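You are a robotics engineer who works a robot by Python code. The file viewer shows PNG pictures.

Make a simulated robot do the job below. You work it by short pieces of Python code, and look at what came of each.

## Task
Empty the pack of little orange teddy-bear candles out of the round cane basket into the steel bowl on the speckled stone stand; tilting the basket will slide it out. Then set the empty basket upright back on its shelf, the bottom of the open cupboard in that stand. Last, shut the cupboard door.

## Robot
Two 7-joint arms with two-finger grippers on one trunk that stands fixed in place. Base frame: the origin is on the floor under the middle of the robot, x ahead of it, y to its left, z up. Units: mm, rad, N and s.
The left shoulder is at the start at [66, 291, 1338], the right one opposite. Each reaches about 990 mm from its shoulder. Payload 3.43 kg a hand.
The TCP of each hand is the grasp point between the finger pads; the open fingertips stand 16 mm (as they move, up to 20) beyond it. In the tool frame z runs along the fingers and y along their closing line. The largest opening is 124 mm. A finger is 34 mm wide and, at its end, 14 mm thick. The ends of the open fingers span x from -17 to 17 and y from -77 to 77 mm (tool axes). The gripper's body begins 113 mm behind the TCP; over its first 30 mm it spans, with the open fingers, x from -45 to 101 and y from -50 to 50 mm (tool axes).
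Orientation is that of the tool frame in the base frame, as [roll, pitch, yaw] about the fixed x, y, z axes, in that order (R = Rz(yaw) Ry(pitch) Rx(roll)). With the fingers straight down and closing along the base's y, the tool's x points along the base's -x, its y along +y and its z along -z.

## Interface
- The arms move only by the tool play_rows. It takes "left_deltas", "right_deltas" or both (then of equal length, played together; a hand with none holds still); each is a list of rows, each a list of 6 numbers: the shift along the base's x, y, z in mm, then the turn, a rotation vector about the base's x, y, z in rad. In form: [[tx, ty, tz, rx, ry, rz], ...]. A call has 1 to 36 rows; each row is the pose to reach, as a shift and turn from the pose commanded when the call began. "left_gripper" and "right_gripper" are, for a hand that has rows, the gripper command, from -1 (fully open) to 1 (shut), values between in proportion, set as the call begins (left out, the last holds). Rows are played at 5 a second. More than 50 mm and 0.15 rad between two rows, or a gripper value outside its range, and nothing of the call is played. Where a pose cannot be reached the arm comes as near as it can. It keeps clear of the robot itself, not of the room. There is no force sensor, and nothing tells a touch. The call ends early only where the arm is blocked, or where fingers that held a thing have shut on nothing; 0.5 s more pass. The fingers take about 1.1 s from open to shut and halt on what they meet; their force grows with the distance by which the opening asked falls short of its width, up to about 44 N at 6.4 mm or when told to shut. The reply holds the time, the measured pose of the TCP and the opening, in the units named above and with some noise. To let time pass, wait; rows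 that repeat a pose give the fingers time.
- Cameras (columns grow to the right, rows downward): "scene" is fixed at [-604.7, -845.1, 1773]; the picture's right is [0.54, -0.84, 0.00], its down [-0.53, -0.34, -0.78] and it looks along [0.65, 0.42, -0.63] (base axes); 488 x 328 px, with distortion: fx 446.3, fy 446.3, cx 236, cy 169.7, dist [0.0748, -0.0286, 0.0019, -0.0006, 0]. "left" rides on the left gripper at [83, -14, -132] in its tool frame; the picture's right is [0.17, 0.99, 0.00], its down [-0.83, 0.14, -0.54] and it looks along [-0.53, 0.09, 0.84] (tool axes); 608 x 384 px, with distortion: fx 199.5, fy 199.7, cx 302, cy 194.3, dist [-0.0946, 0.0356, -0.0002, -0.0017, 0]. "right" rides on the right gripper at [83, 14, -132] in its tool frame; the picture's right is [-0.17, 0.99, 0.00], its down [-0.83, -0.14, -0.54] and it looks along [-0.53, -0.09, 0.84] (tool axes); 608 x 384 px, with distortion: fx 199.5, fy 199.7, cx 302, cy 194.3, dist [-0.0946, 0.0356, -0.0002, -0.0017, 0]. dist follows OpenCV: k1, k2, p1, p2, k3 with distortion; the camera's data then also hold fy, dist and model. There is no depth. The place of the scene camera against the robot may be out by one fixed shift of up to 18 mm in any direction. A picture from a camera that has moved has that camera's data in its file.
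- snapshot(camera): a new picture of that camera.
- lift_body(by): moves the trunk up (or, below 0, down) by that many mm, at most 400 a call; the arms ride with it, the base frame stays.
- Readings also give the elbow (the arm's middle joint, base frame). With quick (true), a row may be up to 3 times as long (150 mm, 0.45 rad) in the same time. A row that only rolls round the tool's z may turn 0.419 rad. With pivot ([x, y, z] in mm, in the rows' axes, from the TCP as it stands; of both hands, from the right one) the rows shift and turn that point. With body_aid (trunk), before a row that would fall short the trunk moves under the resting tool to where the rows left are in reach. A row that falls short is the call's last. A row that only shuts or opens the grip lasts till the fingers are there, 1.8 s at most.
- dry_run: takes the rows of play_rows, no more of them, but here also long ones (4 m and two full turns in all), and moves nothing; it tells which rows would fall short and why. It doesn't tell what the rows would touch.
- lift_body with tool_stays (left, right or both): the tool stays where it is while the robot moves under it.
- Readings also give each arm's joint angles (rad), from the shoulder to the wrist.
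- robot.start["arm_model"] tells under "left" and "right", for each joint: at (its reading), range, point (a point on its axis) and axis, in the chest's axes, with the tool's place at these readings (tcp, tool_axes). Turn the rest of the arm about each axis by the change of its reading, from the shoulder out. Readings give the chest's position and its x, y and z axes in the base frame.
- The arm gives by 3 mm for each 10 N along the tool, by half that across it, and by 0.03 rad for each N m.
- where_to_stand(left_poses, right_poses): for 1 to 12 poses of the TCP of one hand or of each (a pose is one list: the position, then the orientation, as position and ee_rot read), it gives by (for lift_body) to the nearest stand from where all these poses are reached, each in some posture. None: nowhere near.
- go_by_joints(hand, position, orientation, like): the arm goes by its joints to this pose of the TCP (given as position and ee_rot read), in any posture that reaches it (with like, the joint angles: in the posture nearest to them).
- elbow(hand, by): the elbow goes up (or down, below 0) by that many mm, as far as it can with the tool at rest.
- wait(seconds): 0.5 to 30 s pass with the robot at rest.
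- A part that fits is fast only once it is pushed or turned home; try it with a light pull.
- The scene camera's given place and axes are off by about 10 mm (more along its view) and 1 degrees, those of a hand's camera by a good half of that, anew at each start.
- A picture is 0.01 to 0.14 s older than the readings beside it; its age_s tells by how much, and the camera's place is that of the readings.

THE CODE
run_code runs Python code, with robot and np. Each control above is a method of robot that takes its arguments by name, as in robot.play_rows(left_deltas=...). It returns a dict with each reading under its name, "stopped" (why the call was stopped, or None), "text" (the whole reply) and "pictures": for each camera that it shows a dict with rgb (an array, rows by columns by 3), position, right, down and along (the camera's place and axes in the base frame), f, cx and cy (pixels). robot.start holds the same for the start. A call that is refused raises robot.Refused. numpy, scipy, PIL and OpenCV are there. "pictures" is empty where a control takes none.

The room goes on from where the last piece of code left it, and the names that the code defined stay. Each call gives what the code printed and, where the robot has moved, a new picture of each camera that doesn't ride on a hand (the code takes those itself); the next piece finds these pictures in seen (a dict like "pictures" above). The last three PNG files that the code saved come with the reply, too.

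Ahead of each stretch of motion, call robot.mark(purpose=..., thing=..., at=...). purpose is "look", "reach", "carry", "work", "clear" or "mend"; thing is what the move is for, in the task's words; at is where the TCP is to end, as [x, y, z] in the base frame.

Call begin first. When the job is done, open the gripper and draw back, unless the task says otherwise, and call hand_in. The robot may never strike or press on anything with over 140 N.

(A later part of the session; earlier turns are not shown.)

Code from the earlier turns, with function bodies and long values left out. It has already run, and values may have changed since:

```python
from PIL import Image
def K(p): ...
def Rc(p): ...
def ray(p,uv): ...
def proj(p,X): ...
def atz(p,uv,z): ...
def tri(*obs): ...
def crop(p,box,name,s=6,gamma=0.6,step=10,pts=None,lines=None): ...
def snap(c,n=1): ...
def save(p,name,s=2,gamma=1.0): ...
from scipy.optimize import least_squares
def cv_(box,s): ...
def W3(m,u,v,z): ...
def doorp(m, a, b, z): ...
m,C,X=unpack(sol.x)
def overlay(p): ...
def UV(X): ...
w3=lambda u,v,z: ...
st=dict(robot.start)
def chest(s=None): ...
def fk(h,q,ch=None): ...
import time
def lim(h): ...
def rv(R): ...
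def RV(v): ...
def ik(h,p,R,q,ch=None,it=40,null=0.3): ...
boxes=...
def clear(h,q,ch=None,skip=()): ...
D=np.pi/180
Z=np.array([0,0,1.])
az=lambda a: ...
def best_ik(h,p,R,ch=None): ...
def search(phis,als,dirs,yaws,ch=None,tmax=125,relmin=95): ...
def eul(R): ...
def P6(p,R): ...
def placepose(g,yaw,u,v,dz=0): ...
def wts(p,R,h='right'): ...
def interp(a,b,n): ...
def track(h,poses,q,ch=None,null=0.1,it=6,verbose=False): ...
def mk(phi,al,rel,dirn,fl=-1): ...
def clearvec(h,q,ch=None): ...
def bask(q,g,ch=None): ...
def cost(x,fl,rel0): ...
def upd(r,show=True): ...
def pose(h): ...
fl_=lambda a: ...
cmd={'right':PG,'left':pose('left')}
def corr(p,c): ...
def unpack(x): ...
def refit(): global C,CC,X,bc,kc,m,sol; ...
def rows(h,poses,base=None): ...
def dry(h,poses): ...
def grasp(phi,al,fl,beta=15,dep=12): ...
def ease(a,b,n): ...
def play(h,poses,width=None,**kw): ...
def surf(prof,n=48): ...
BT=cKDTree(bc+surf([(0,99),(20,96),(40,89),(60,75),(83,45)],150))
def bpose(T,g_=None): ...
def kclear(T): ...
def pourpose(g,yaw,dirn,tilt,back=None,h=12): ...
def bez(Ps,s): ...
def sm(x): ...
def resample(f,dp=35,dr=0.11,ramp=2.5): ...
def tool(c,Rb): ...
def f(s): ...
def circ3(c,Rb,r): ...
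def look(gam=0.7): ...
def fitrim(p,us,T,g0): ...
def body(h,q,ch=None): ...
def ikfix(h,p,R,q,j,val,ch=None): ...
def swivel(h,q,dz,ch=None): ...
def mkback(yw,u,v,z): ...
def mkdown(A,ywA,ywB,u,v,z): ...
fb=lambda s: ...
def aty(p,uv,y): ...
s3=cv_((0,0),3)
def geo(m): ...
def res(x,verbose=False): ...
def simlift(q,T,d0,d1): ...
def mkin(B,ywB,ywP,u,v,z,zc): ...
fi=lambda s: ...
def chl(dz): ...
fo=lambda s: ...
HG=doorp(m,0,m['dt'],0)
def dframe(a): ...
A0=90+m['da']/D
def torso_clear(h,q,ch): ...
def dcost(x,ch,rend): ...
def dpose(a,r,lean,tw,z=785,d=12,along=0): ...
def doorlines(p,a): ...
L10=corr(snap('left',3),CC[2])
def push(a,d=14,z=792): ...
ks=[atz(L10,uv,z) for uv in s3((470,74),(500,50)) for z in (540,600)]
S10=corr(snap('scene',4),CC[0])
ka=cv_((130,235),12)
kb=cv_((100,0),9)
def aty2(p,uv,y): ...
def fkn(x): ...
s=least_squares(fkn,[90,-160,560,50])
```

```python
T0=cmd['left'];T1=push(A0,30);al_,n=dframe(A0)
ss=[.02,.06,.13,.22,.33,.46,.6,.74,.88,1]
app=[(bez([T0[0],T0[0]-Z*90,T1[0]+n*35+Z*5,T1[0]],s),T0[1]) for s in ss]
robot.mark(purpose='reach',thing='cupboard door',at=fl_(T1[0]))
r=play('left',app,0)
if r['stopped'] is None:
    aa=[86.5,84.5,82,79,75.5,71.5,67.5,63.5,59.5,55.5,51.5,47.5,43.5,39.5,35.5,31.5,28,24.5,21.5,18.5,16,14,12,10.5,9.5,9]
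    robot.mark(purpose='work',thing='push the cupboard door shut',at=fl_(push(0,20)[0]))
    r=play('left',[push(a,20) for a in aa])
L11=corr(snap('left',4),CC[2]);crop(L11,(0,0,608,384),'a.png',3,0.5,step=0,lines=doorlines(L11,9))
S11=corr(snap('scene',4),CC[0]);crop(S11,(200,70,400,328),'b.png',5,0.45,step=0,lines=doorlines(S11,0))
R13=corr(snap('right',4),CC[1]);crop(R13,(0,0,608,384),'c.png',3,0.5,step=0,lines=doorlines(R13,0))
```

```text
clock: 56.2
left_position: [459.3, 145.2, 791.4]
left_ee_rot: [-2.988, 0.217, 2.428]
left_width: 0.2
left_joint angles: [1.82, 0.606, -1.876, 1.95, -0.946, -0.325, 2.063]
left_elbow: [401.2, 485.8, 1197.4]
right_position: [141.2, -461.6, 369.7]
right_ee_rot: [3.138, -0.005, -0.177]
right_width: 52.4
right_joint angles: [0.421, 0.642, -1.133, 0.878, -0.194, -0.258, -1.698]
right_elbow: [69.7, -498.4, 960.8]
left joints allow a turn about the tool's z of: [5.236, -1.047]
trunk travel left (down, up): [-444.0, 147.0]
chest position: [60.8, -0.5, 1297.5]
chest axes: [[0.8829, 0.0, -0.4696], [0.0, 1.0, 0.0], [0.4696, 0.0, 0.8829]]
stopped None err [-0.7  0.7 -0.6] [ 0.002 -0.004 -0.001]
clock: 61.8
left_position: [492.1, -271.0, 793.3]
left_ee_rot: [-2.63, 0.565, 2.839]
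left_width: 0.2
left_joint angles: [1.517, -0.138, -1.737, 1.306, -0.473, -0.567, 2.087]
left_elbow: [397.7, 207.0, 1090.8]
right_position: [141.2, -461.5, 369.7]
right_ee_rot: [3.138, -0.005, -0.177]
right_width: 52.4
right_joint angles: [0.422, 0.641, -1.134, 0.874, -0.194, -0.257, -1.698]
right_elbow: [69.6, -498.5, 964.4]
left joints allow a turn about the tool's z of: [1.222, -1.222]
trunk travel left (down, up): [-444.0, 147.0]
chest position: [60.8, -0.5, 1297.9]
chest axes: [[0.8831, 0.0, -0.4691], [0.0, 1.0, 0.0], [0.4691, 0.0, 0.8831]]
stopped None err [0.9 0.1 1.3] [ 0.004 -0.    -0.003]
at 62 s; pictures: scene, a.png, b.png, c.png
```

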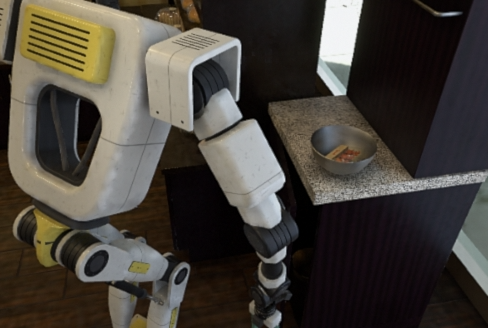

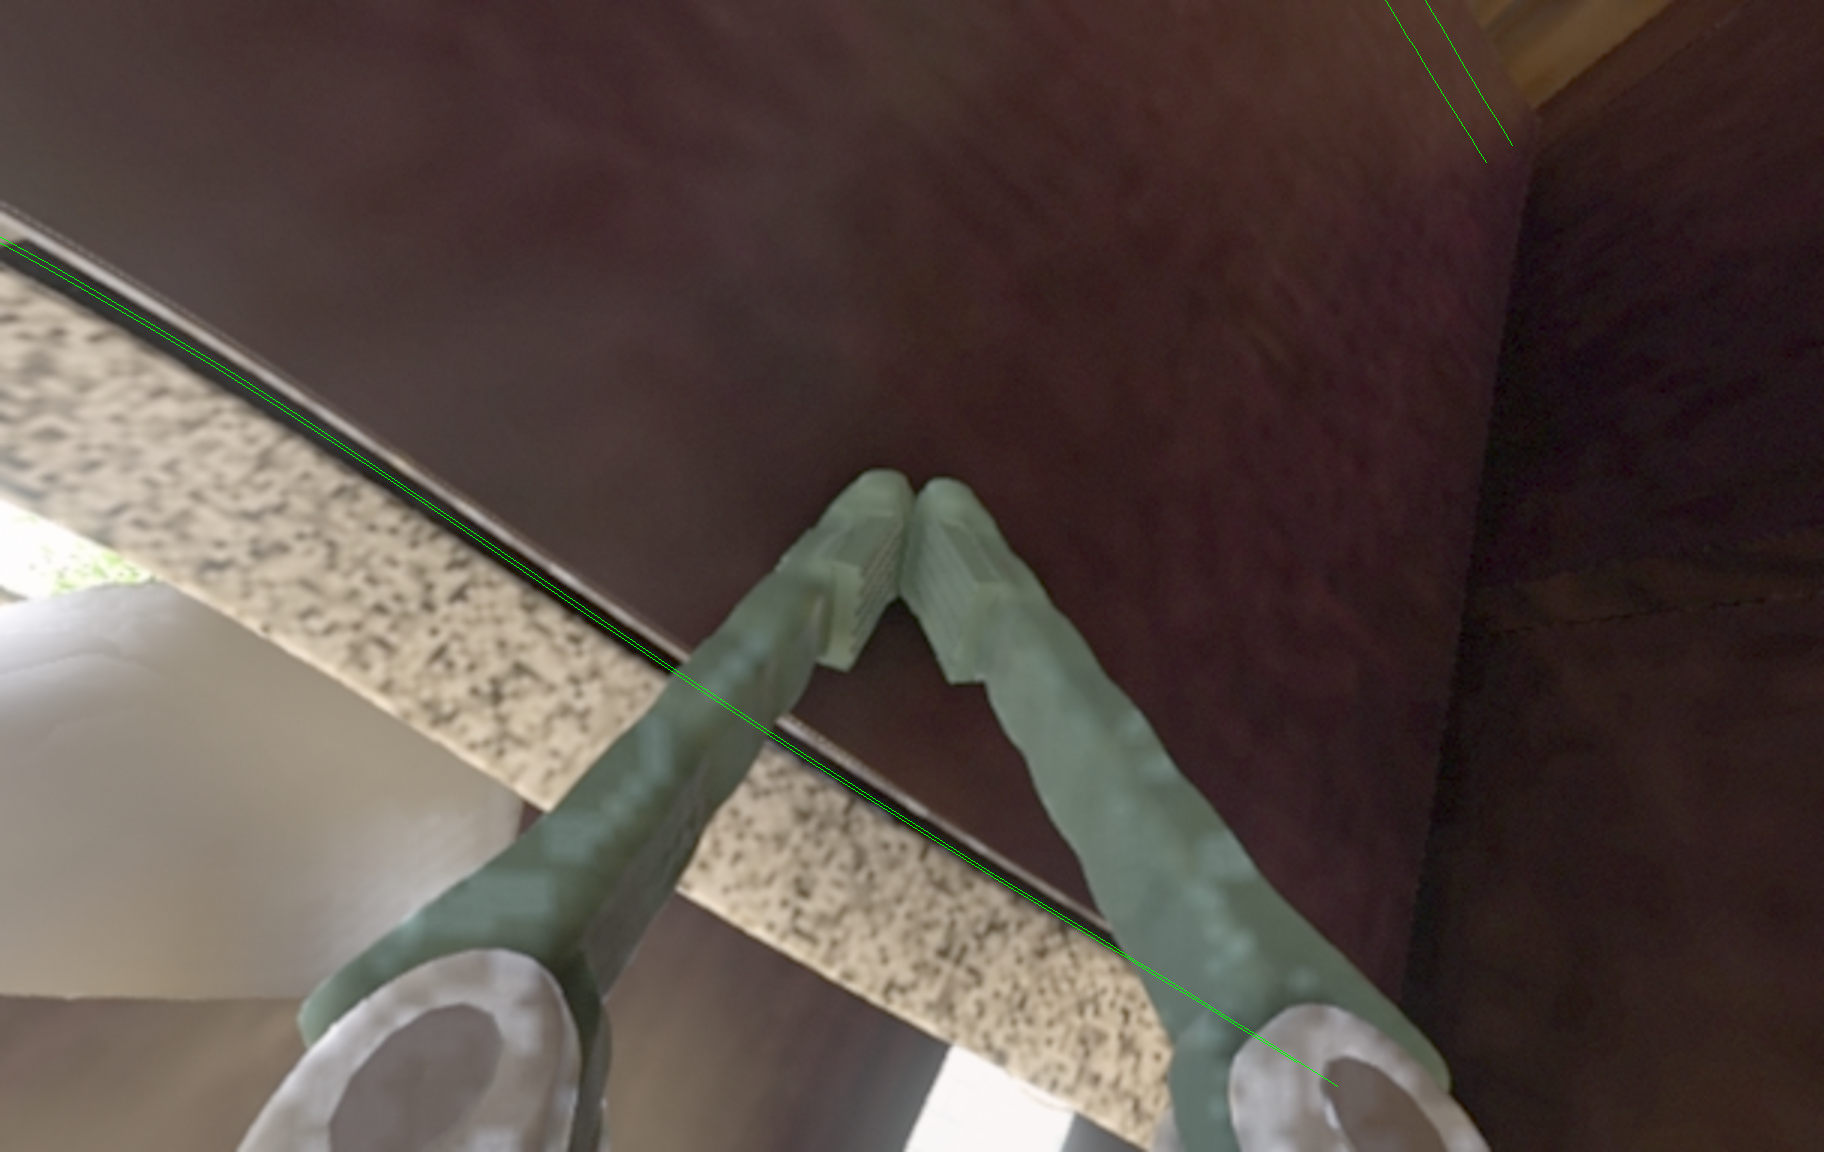

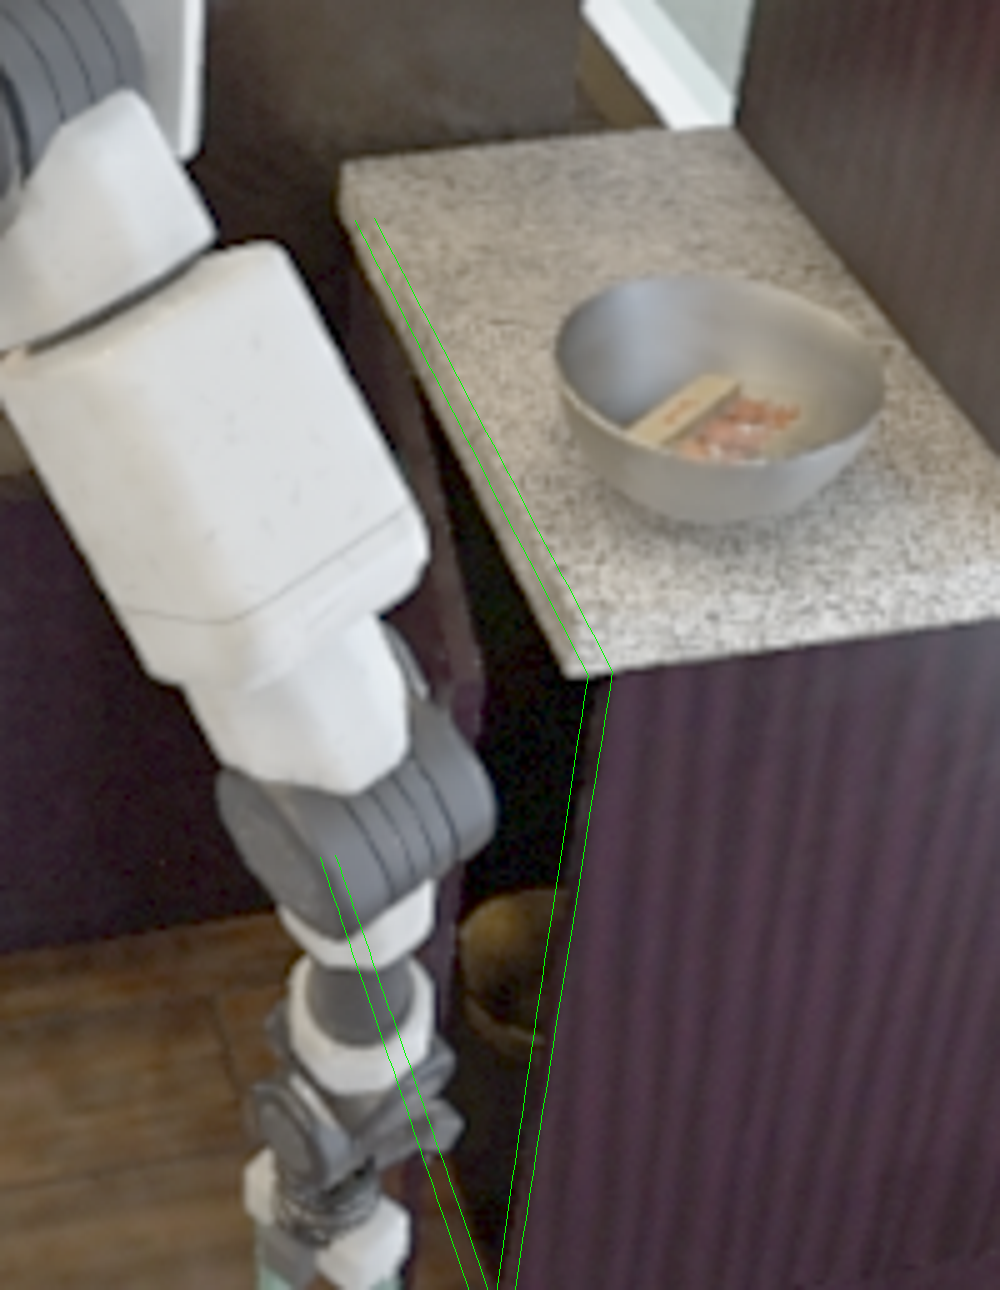

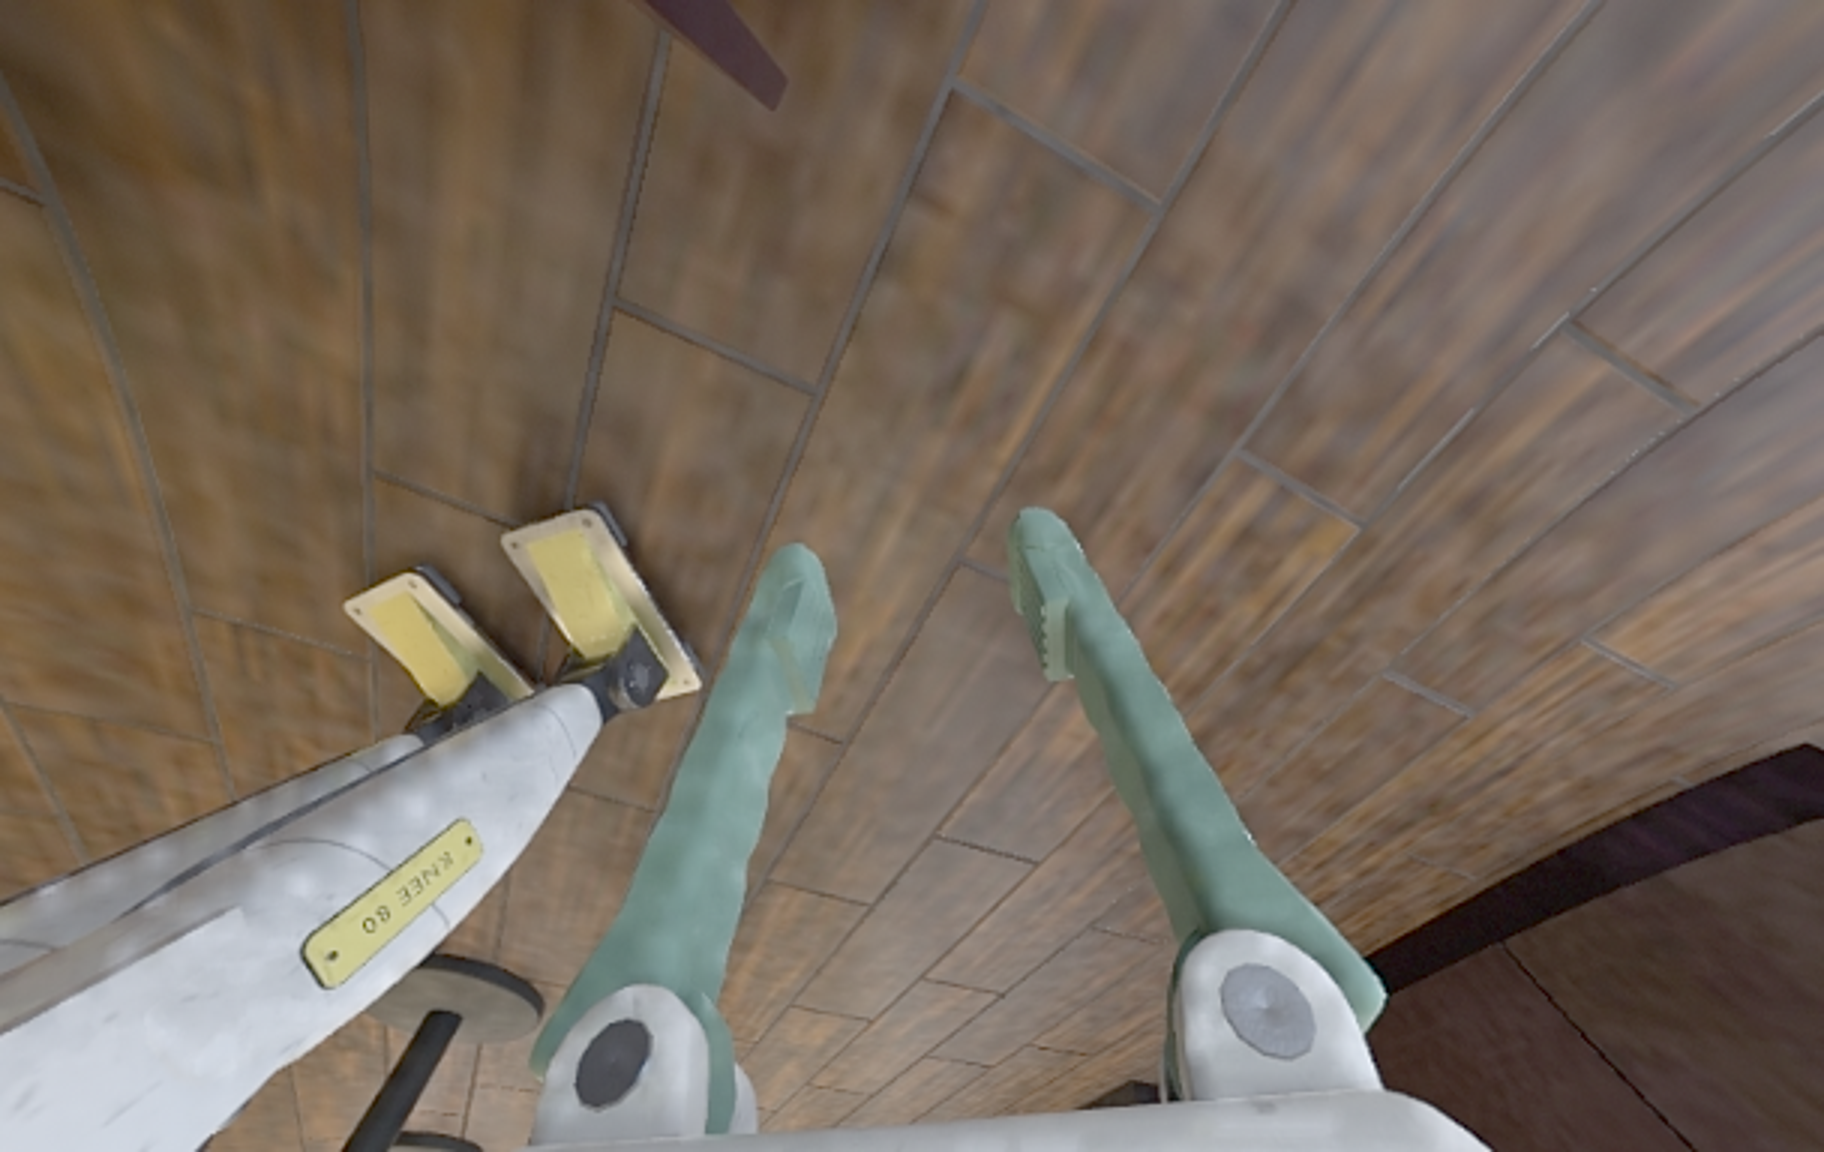

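```python
def dang(X,b=0):
    e=UV(X)-UV(HG);return np.arctan2(-e[1],-e[0])/D+np.arcsin(b/np.hypot(e[0],e[1]))/D,np.hypot(e[0],e[1])
sc=cv_((200,70),5)
print(dang(atz(S11,sc((483,680))[0],m['dzt']-3),m['dt']))
print(dang(atz(R13,s3((773,111))[0],m['dzb'])),dang(atz(R13,s3((789,82))[0],m['dzb']),m['dt']))
print(UV(pose('left')[0]))
for a in (9,10,10.5,11):print(a,(pose('left')[0]-HG)@dframe(a)[1],(pose('left')[0]-HG)@dframe(a)[0])
crop(S11,(275,180,335,250),'a.png',16,0.4,step=10,lines=doorlines(S11,10))
```

```text
(8.571692804356339, 518.1054336479656)
(8.730813144620607, 520.7295671023254) (8.679761268744356, 522.1219462675424)
[271.51  -50.407 793.3  ]
9 19.59654710571935 262.02695804472
10 15.020561487355652 262.3290569747101
10.5 12.730765722454992 262.4501457510666
11 10.440000460455444 262.5512479327071
at 62 s; pictures: a.png
```

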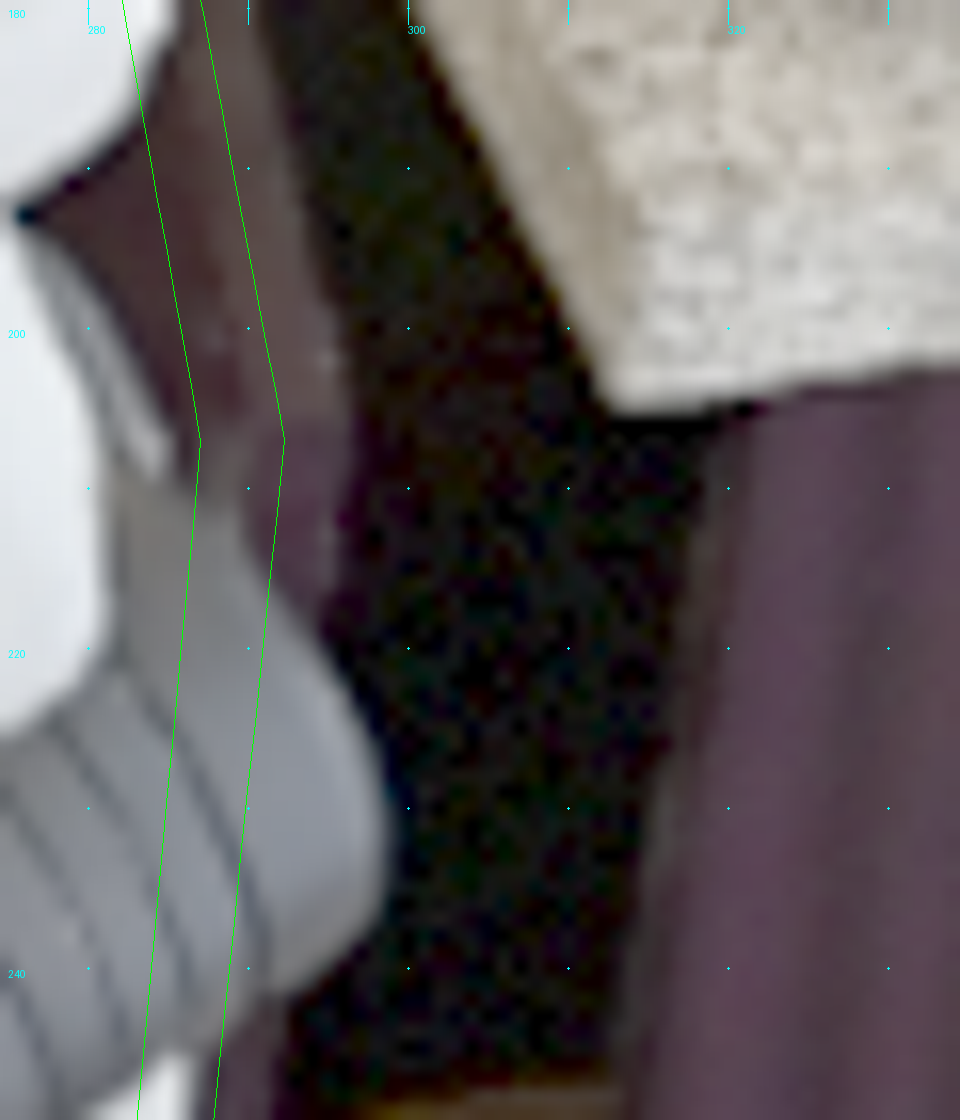

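```python
T=push(0,20)
cs=np.array([[x,y,z] for x in (-45,0) for y in (-50,0,50) for z in (-113,-143)]+[[-17,y,z] for z,yy in ((-30,18),(-60,30),(-90,42)) for y in (-yy,yy)]);U=UV(T[0]+cs@T[1].T)
a,b=boxes['counter'];dmin=np.linalg.norm(np.maximum(np.maximum(a-U,U-b),0),axis=1).min();print(dmin,BT.query(T[0]+cs@T[1].T)[0].min())
if dmin>8:
    r=play('left',[push(a,20) for a in (8,6.5,5,3.6,2.4,1.4,.6,0)])
    S12=corr(snap('scene',6),CC[0]);crop(S12,(275,180,345,328),'a.png',9,0.4,step=10)
    L12=corr(snap('left',3),CC[2]);save(L12,'b.png',2,0.5)
```

```text
16.431246831651425 135.19365076420468
clock: 63.7
left_position: [524.3, -294.5, 791.6]
left_ee_rot: [-2.594, 0.586, 2.95]
left_width: 0.2
left_joint angles: [1.503, -0.213, -1.731, 1.157, -0.405, -0.553, 2.089]
left_elbow: [389.6, 178.7, 1088.8]
right_position: [141.2, -461.3, 369.7]
right_ee_rot: [3.138, -0.005, -0.177]
right_width: 52.4
right_joint angles: [0.422, 0.641, -1.134, 0.874, -0.194, -0.257, -1.698]
right_elbow: [70.6, -497.1, 964.4]
left joints allow a turn about the tool's z of: [0.698, -0.873]
trunk travel left (down, up): [-444.0, 147.0]
chest position: [60.6, -0.3, 1297.8]
chest axes: [[0.8832, -0.0001, -0.4691], [0.0, 1.0, -0.0002], [0.4691, 0.0002, 0.8832]]
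stopped None err [-0.5  0.9 -0.4] [ 0.003  0.002 -0.003]
at 64 s; pictures: scene, a.png, b.png
```

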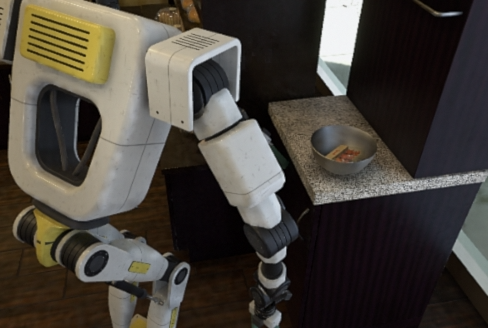

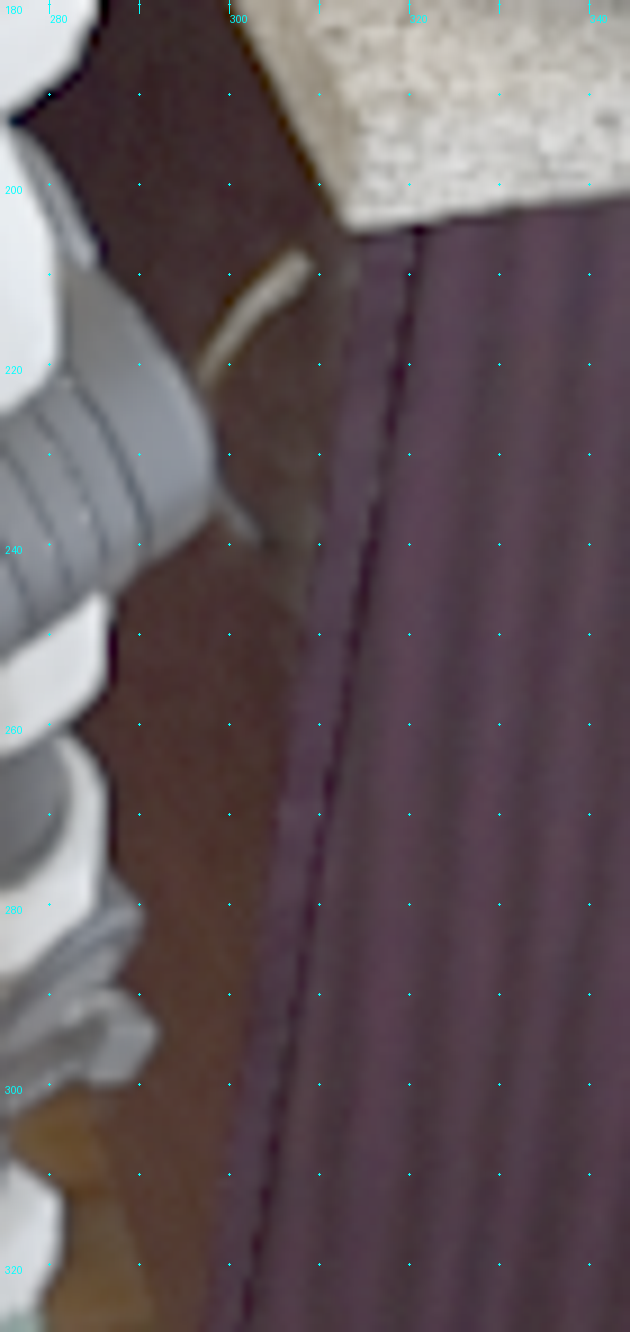

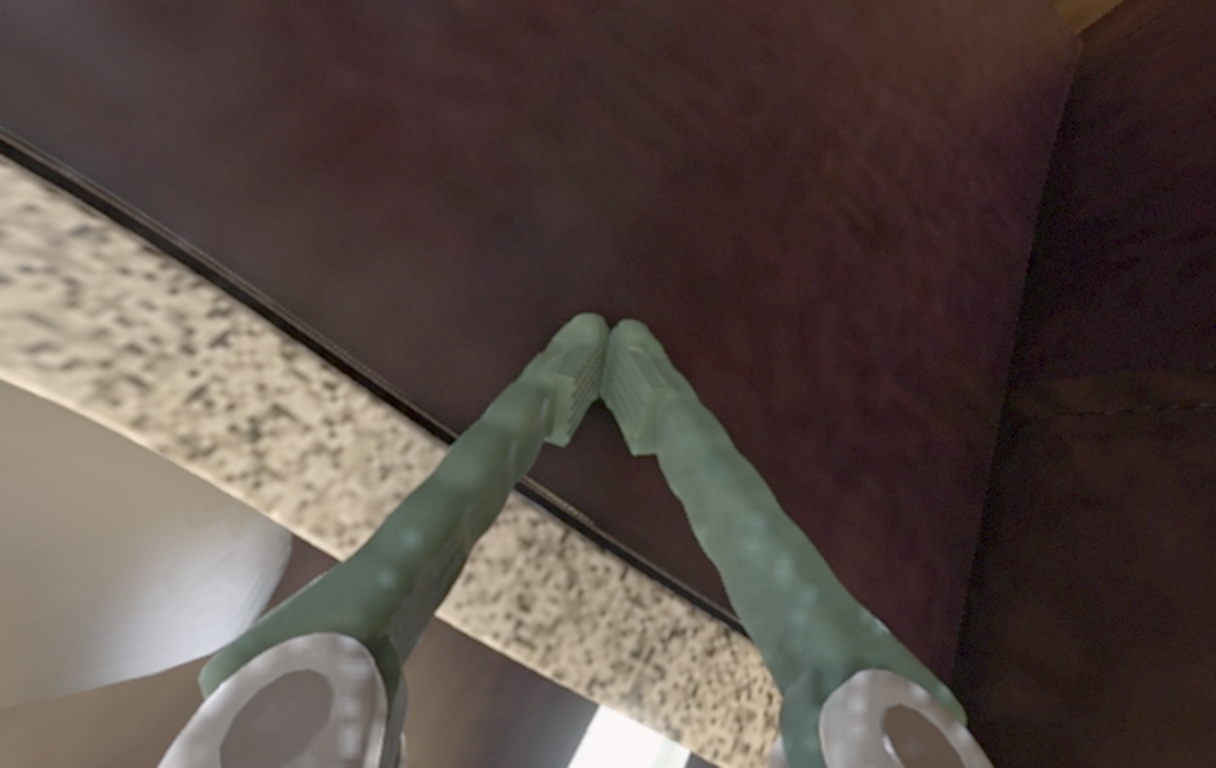

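```python
r=play('left',[push(0,17.8)])
S13=corr(snap('scene',6),CC[0])
T0=cmd['left'];n=dframe(0)[1];Tend=(np.array([385.,-70.,880.]),push(40)[1])
robot.mark(purpose='clear',thing='cupboard door',at=fl_(Tend[0]))
w=rv(Tend[1]@T0[1].T)
out_=resample(lambda s:(bez([T0[0],T0[0]+n*110+Z*10,Tend[0]],s),RV(w*s)@T0[1]),40,.1,ramp=2)
print(dry('left',out_),track('left',out_,np.array(st['left_joint angles']),null=0.02)[:3],len(out_))
r=play('left',out_[:2])
rest=out_[2:]
r=upd(robot.play_rows(left_deltas=rows('left',rest),left_gripper=-1.0,right_deltas=[[0.]*6]*len(rest),right_gripper=-1.0));cmd['left']=rest[-1];print(r['stopped'])
time.sleep(2)
S14=corr(snap('scene',6),CC[0])
ims=[]
for s in (S12,S13,S14):crop(s,(290,190,335,300),'t.png',9,0.4,step=10);ims.append(np.array(Image.open('t.png')))
Image.fromarray(np.hstack(ims)).save('a.png');save(snap('left',3),'b.png',2,0.5);save(S14,'c.png',3,0.55)
```

```text
clock: 64.1
left_position: [524.4, -294.6, 791.6]
left_ee_rot: [-2.594, 0.586, 2.948]
left_width: 0.2
left_joint angles: [1.503, -0.215, -1.731, 1.152, -0.407, -0.55, 2.087]
left_elbow: [388.4, 176.0, 1093.1]
right_position: [140.3, -461.4, 371.2]
right_ee_rot: [3.137, -0.007, -0.177]
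right_width: 52.4
right_joint angles: [0.422, 0.641, -1.134, 0.876, -0.194, -0.257, -1.698]
right_elbow: [70.6, -497.1, 964.4]
left joints allow a turn about the tool's z of: [0.698, -0.698]
trunk travel left (down, up): [-444.0, 147.0]
chest position: [59.4, -0.4, 1296.3]
chest axes: [[0.8834, -0.0003, -0.4687], [0.0, 1.0, -0.0006], [0.4687, 0.0005, 0.8834]]
stopped None err [-1.9  2.3 -0.4] [ 0.003  0.002 -0.005]
every row is in reach (0.21, (34, 'counter', 13, 0), 0.0) 10
clock: 65.1
left_position: [501.0, -271.4, 796.8]
left_ee_rot: [-2.615, 0.572, 2.882]
left_width: 0.2
left_joint angles: [1.524, -0.136, -1.737, 1.304, -0.456, -0.576, 2.11]
left_elbow: [399.0, 206.2, 1091.0]
right_position: [140.3, -461.5, 369.2]
right_ee_rot: [3.137, -0.005, -0.176]
right_width: 52.4
right_joint angles: [0.422, 0.637, -1.134, 0.871, -0.192, -0.255, -1.698]
right_elbow: [71.3, -500.1, 959.2]
left joints allow a turn about the tool's z of: [1.222, -1.222]
trunk travel left (down, up): [-444.0, 147.0]
chest position: [61.1, -0.2, 1297.8]
chest axes: [[0.8834, 0.0003, -0.4687], [0.0, 1.0, 0.0005], [0.4687, -0.0005, 0.8834]]
stopped None err [-1.4 -0.3  0. ] [-0.004 -0.001 -0.   ]
clock: 67.1
left_position: [384.9, -69.5, 878.1]
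left_ee_rot: [-2.743, 0.444, 2.501]
left_width: 123.9
left_joint angles: [1.723, 0.318, -1.681, 2.094, -0.909, -0.524, 2.339]
left_elbow: [433.2, 379.7, 1158.5]
right_position: [140.4, -461.4, 369.0]
right_ee_rot: [3.137, -0.005, -0.176]
right_width: 124.1
right_joint angles: [0.422, 0.641, -1.134, 0.874, -0.194, -0.257, -1.698]
right_elbow: [70.4, -496.3, 959.9]
left joints allow a turn about the tool's z of: [5.585, -0.698]
right joints allow a turn about the tool's z of: [3.665, -2.269]
trunk travel left (down, up): [-444.0, 147.0]
chest position: [59.6, -0.4, 1297.0]
chest axes: [[0.8828, 0.0001, -0.4697], [-0.0001, 1.0, 0.0001], [0.4697, -0.0001, 0.8828]]
None
at 67 s; pictures: scene, a.png, b.png, c.png
```

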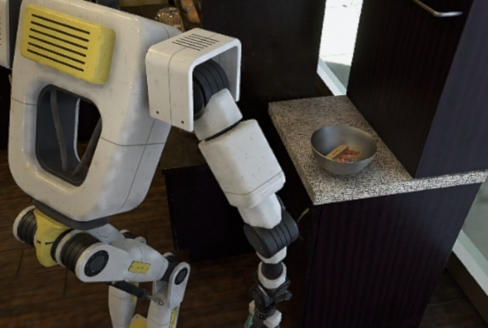

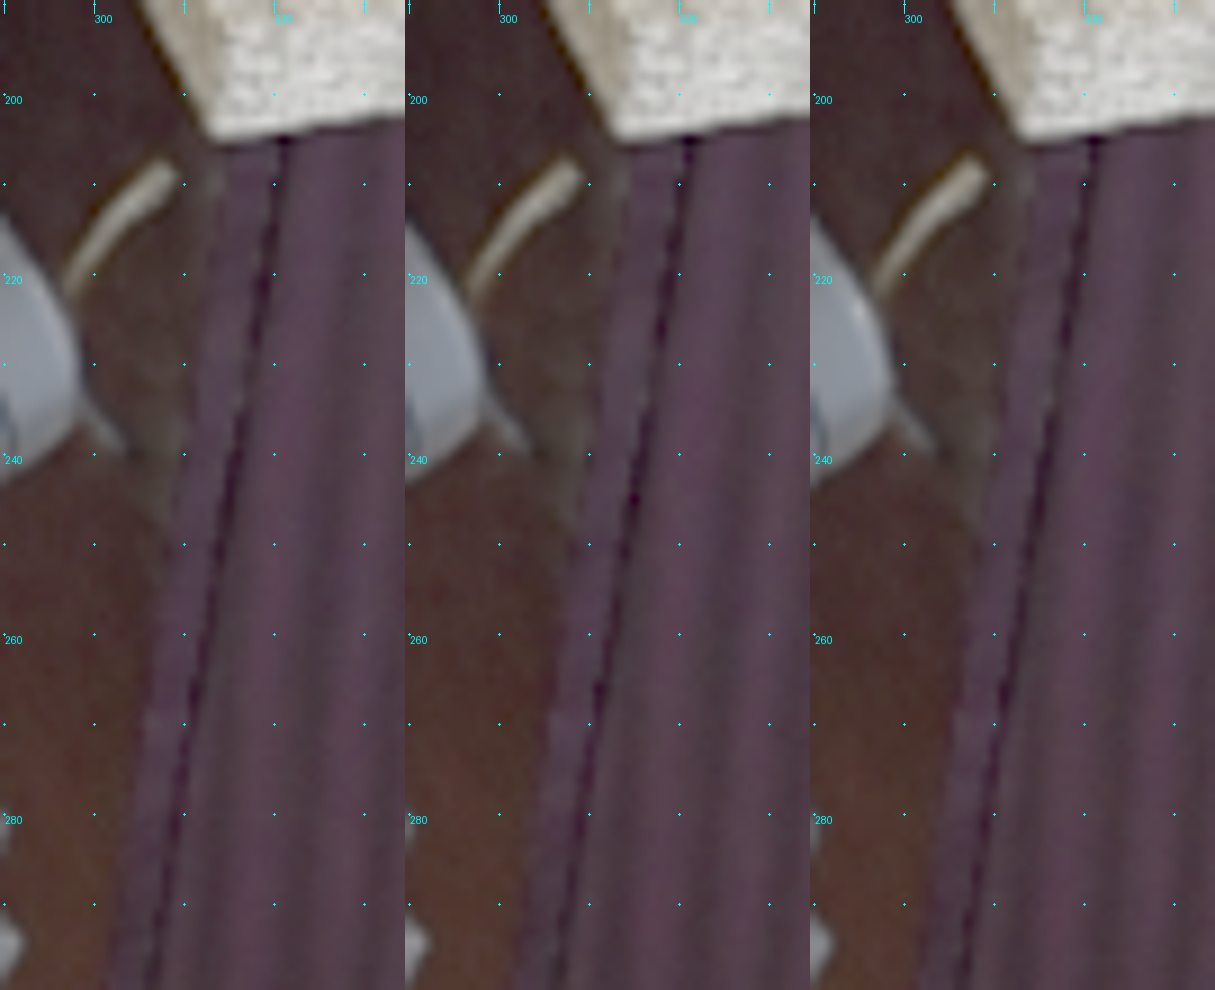

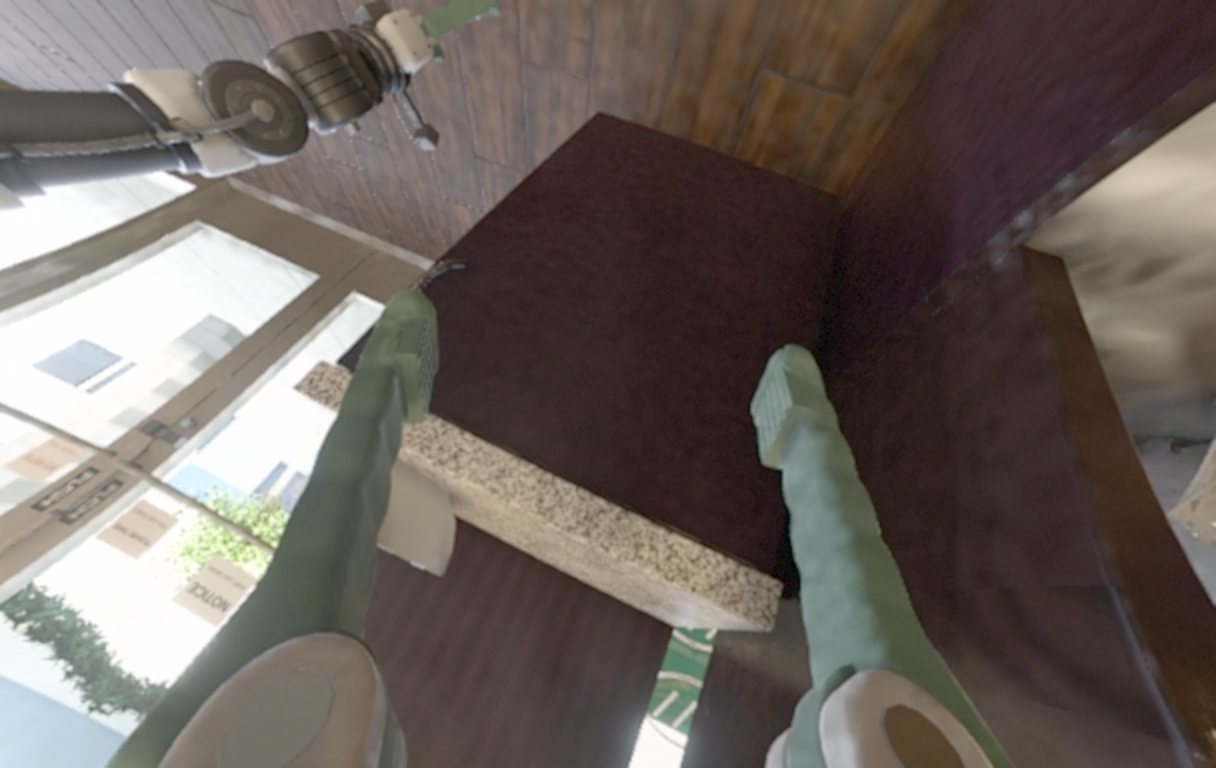

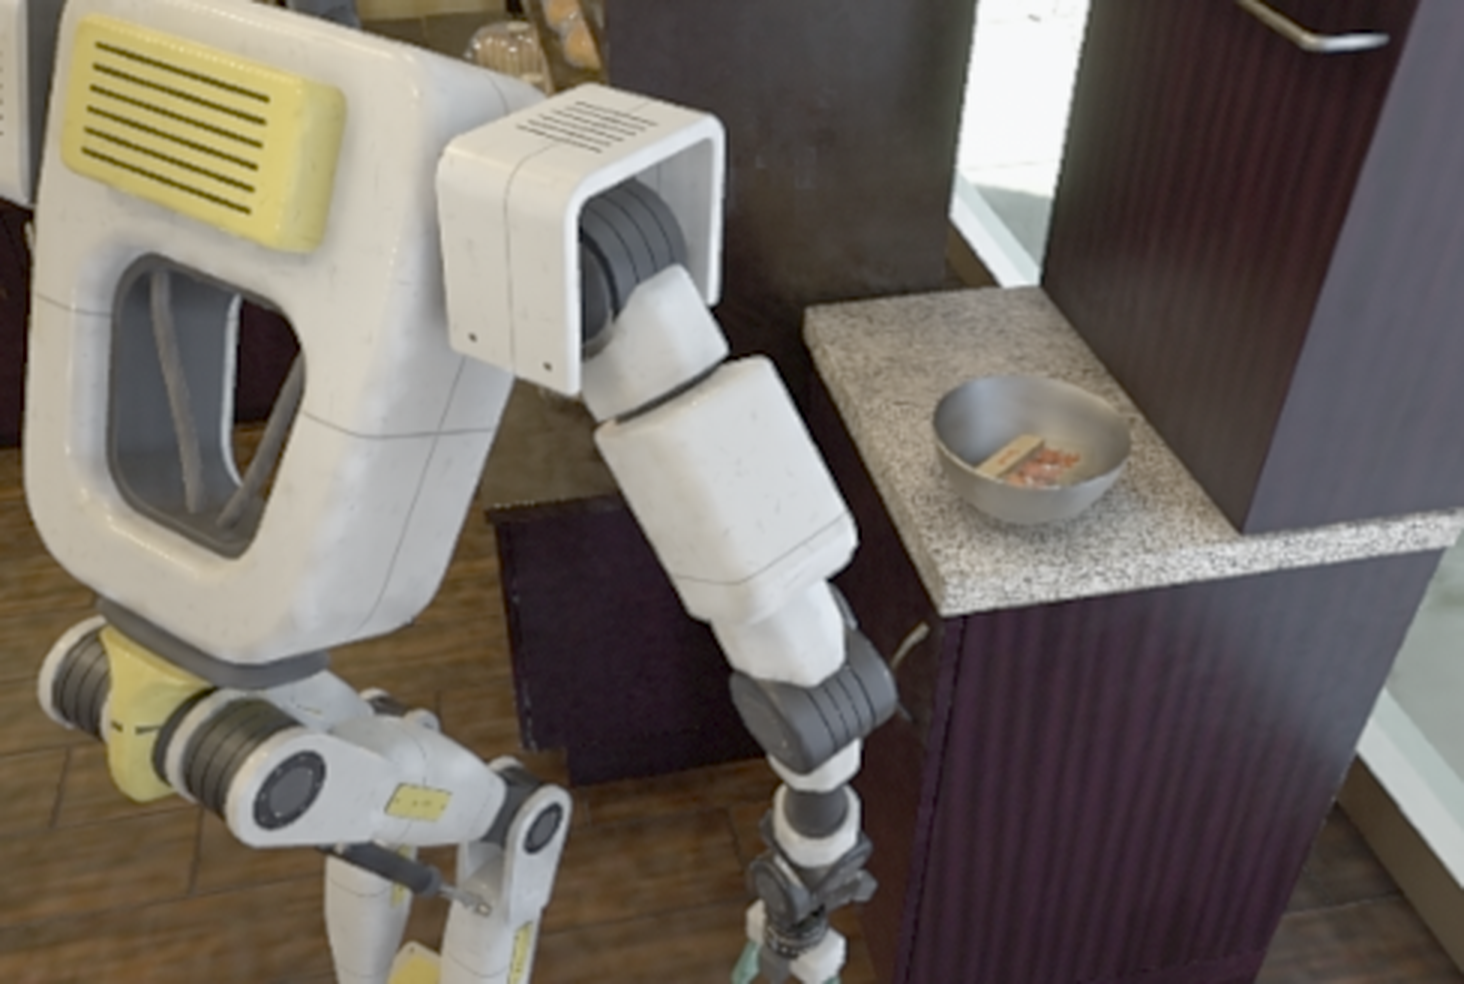

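Request:
hand_in()

```text
Handed in.
```

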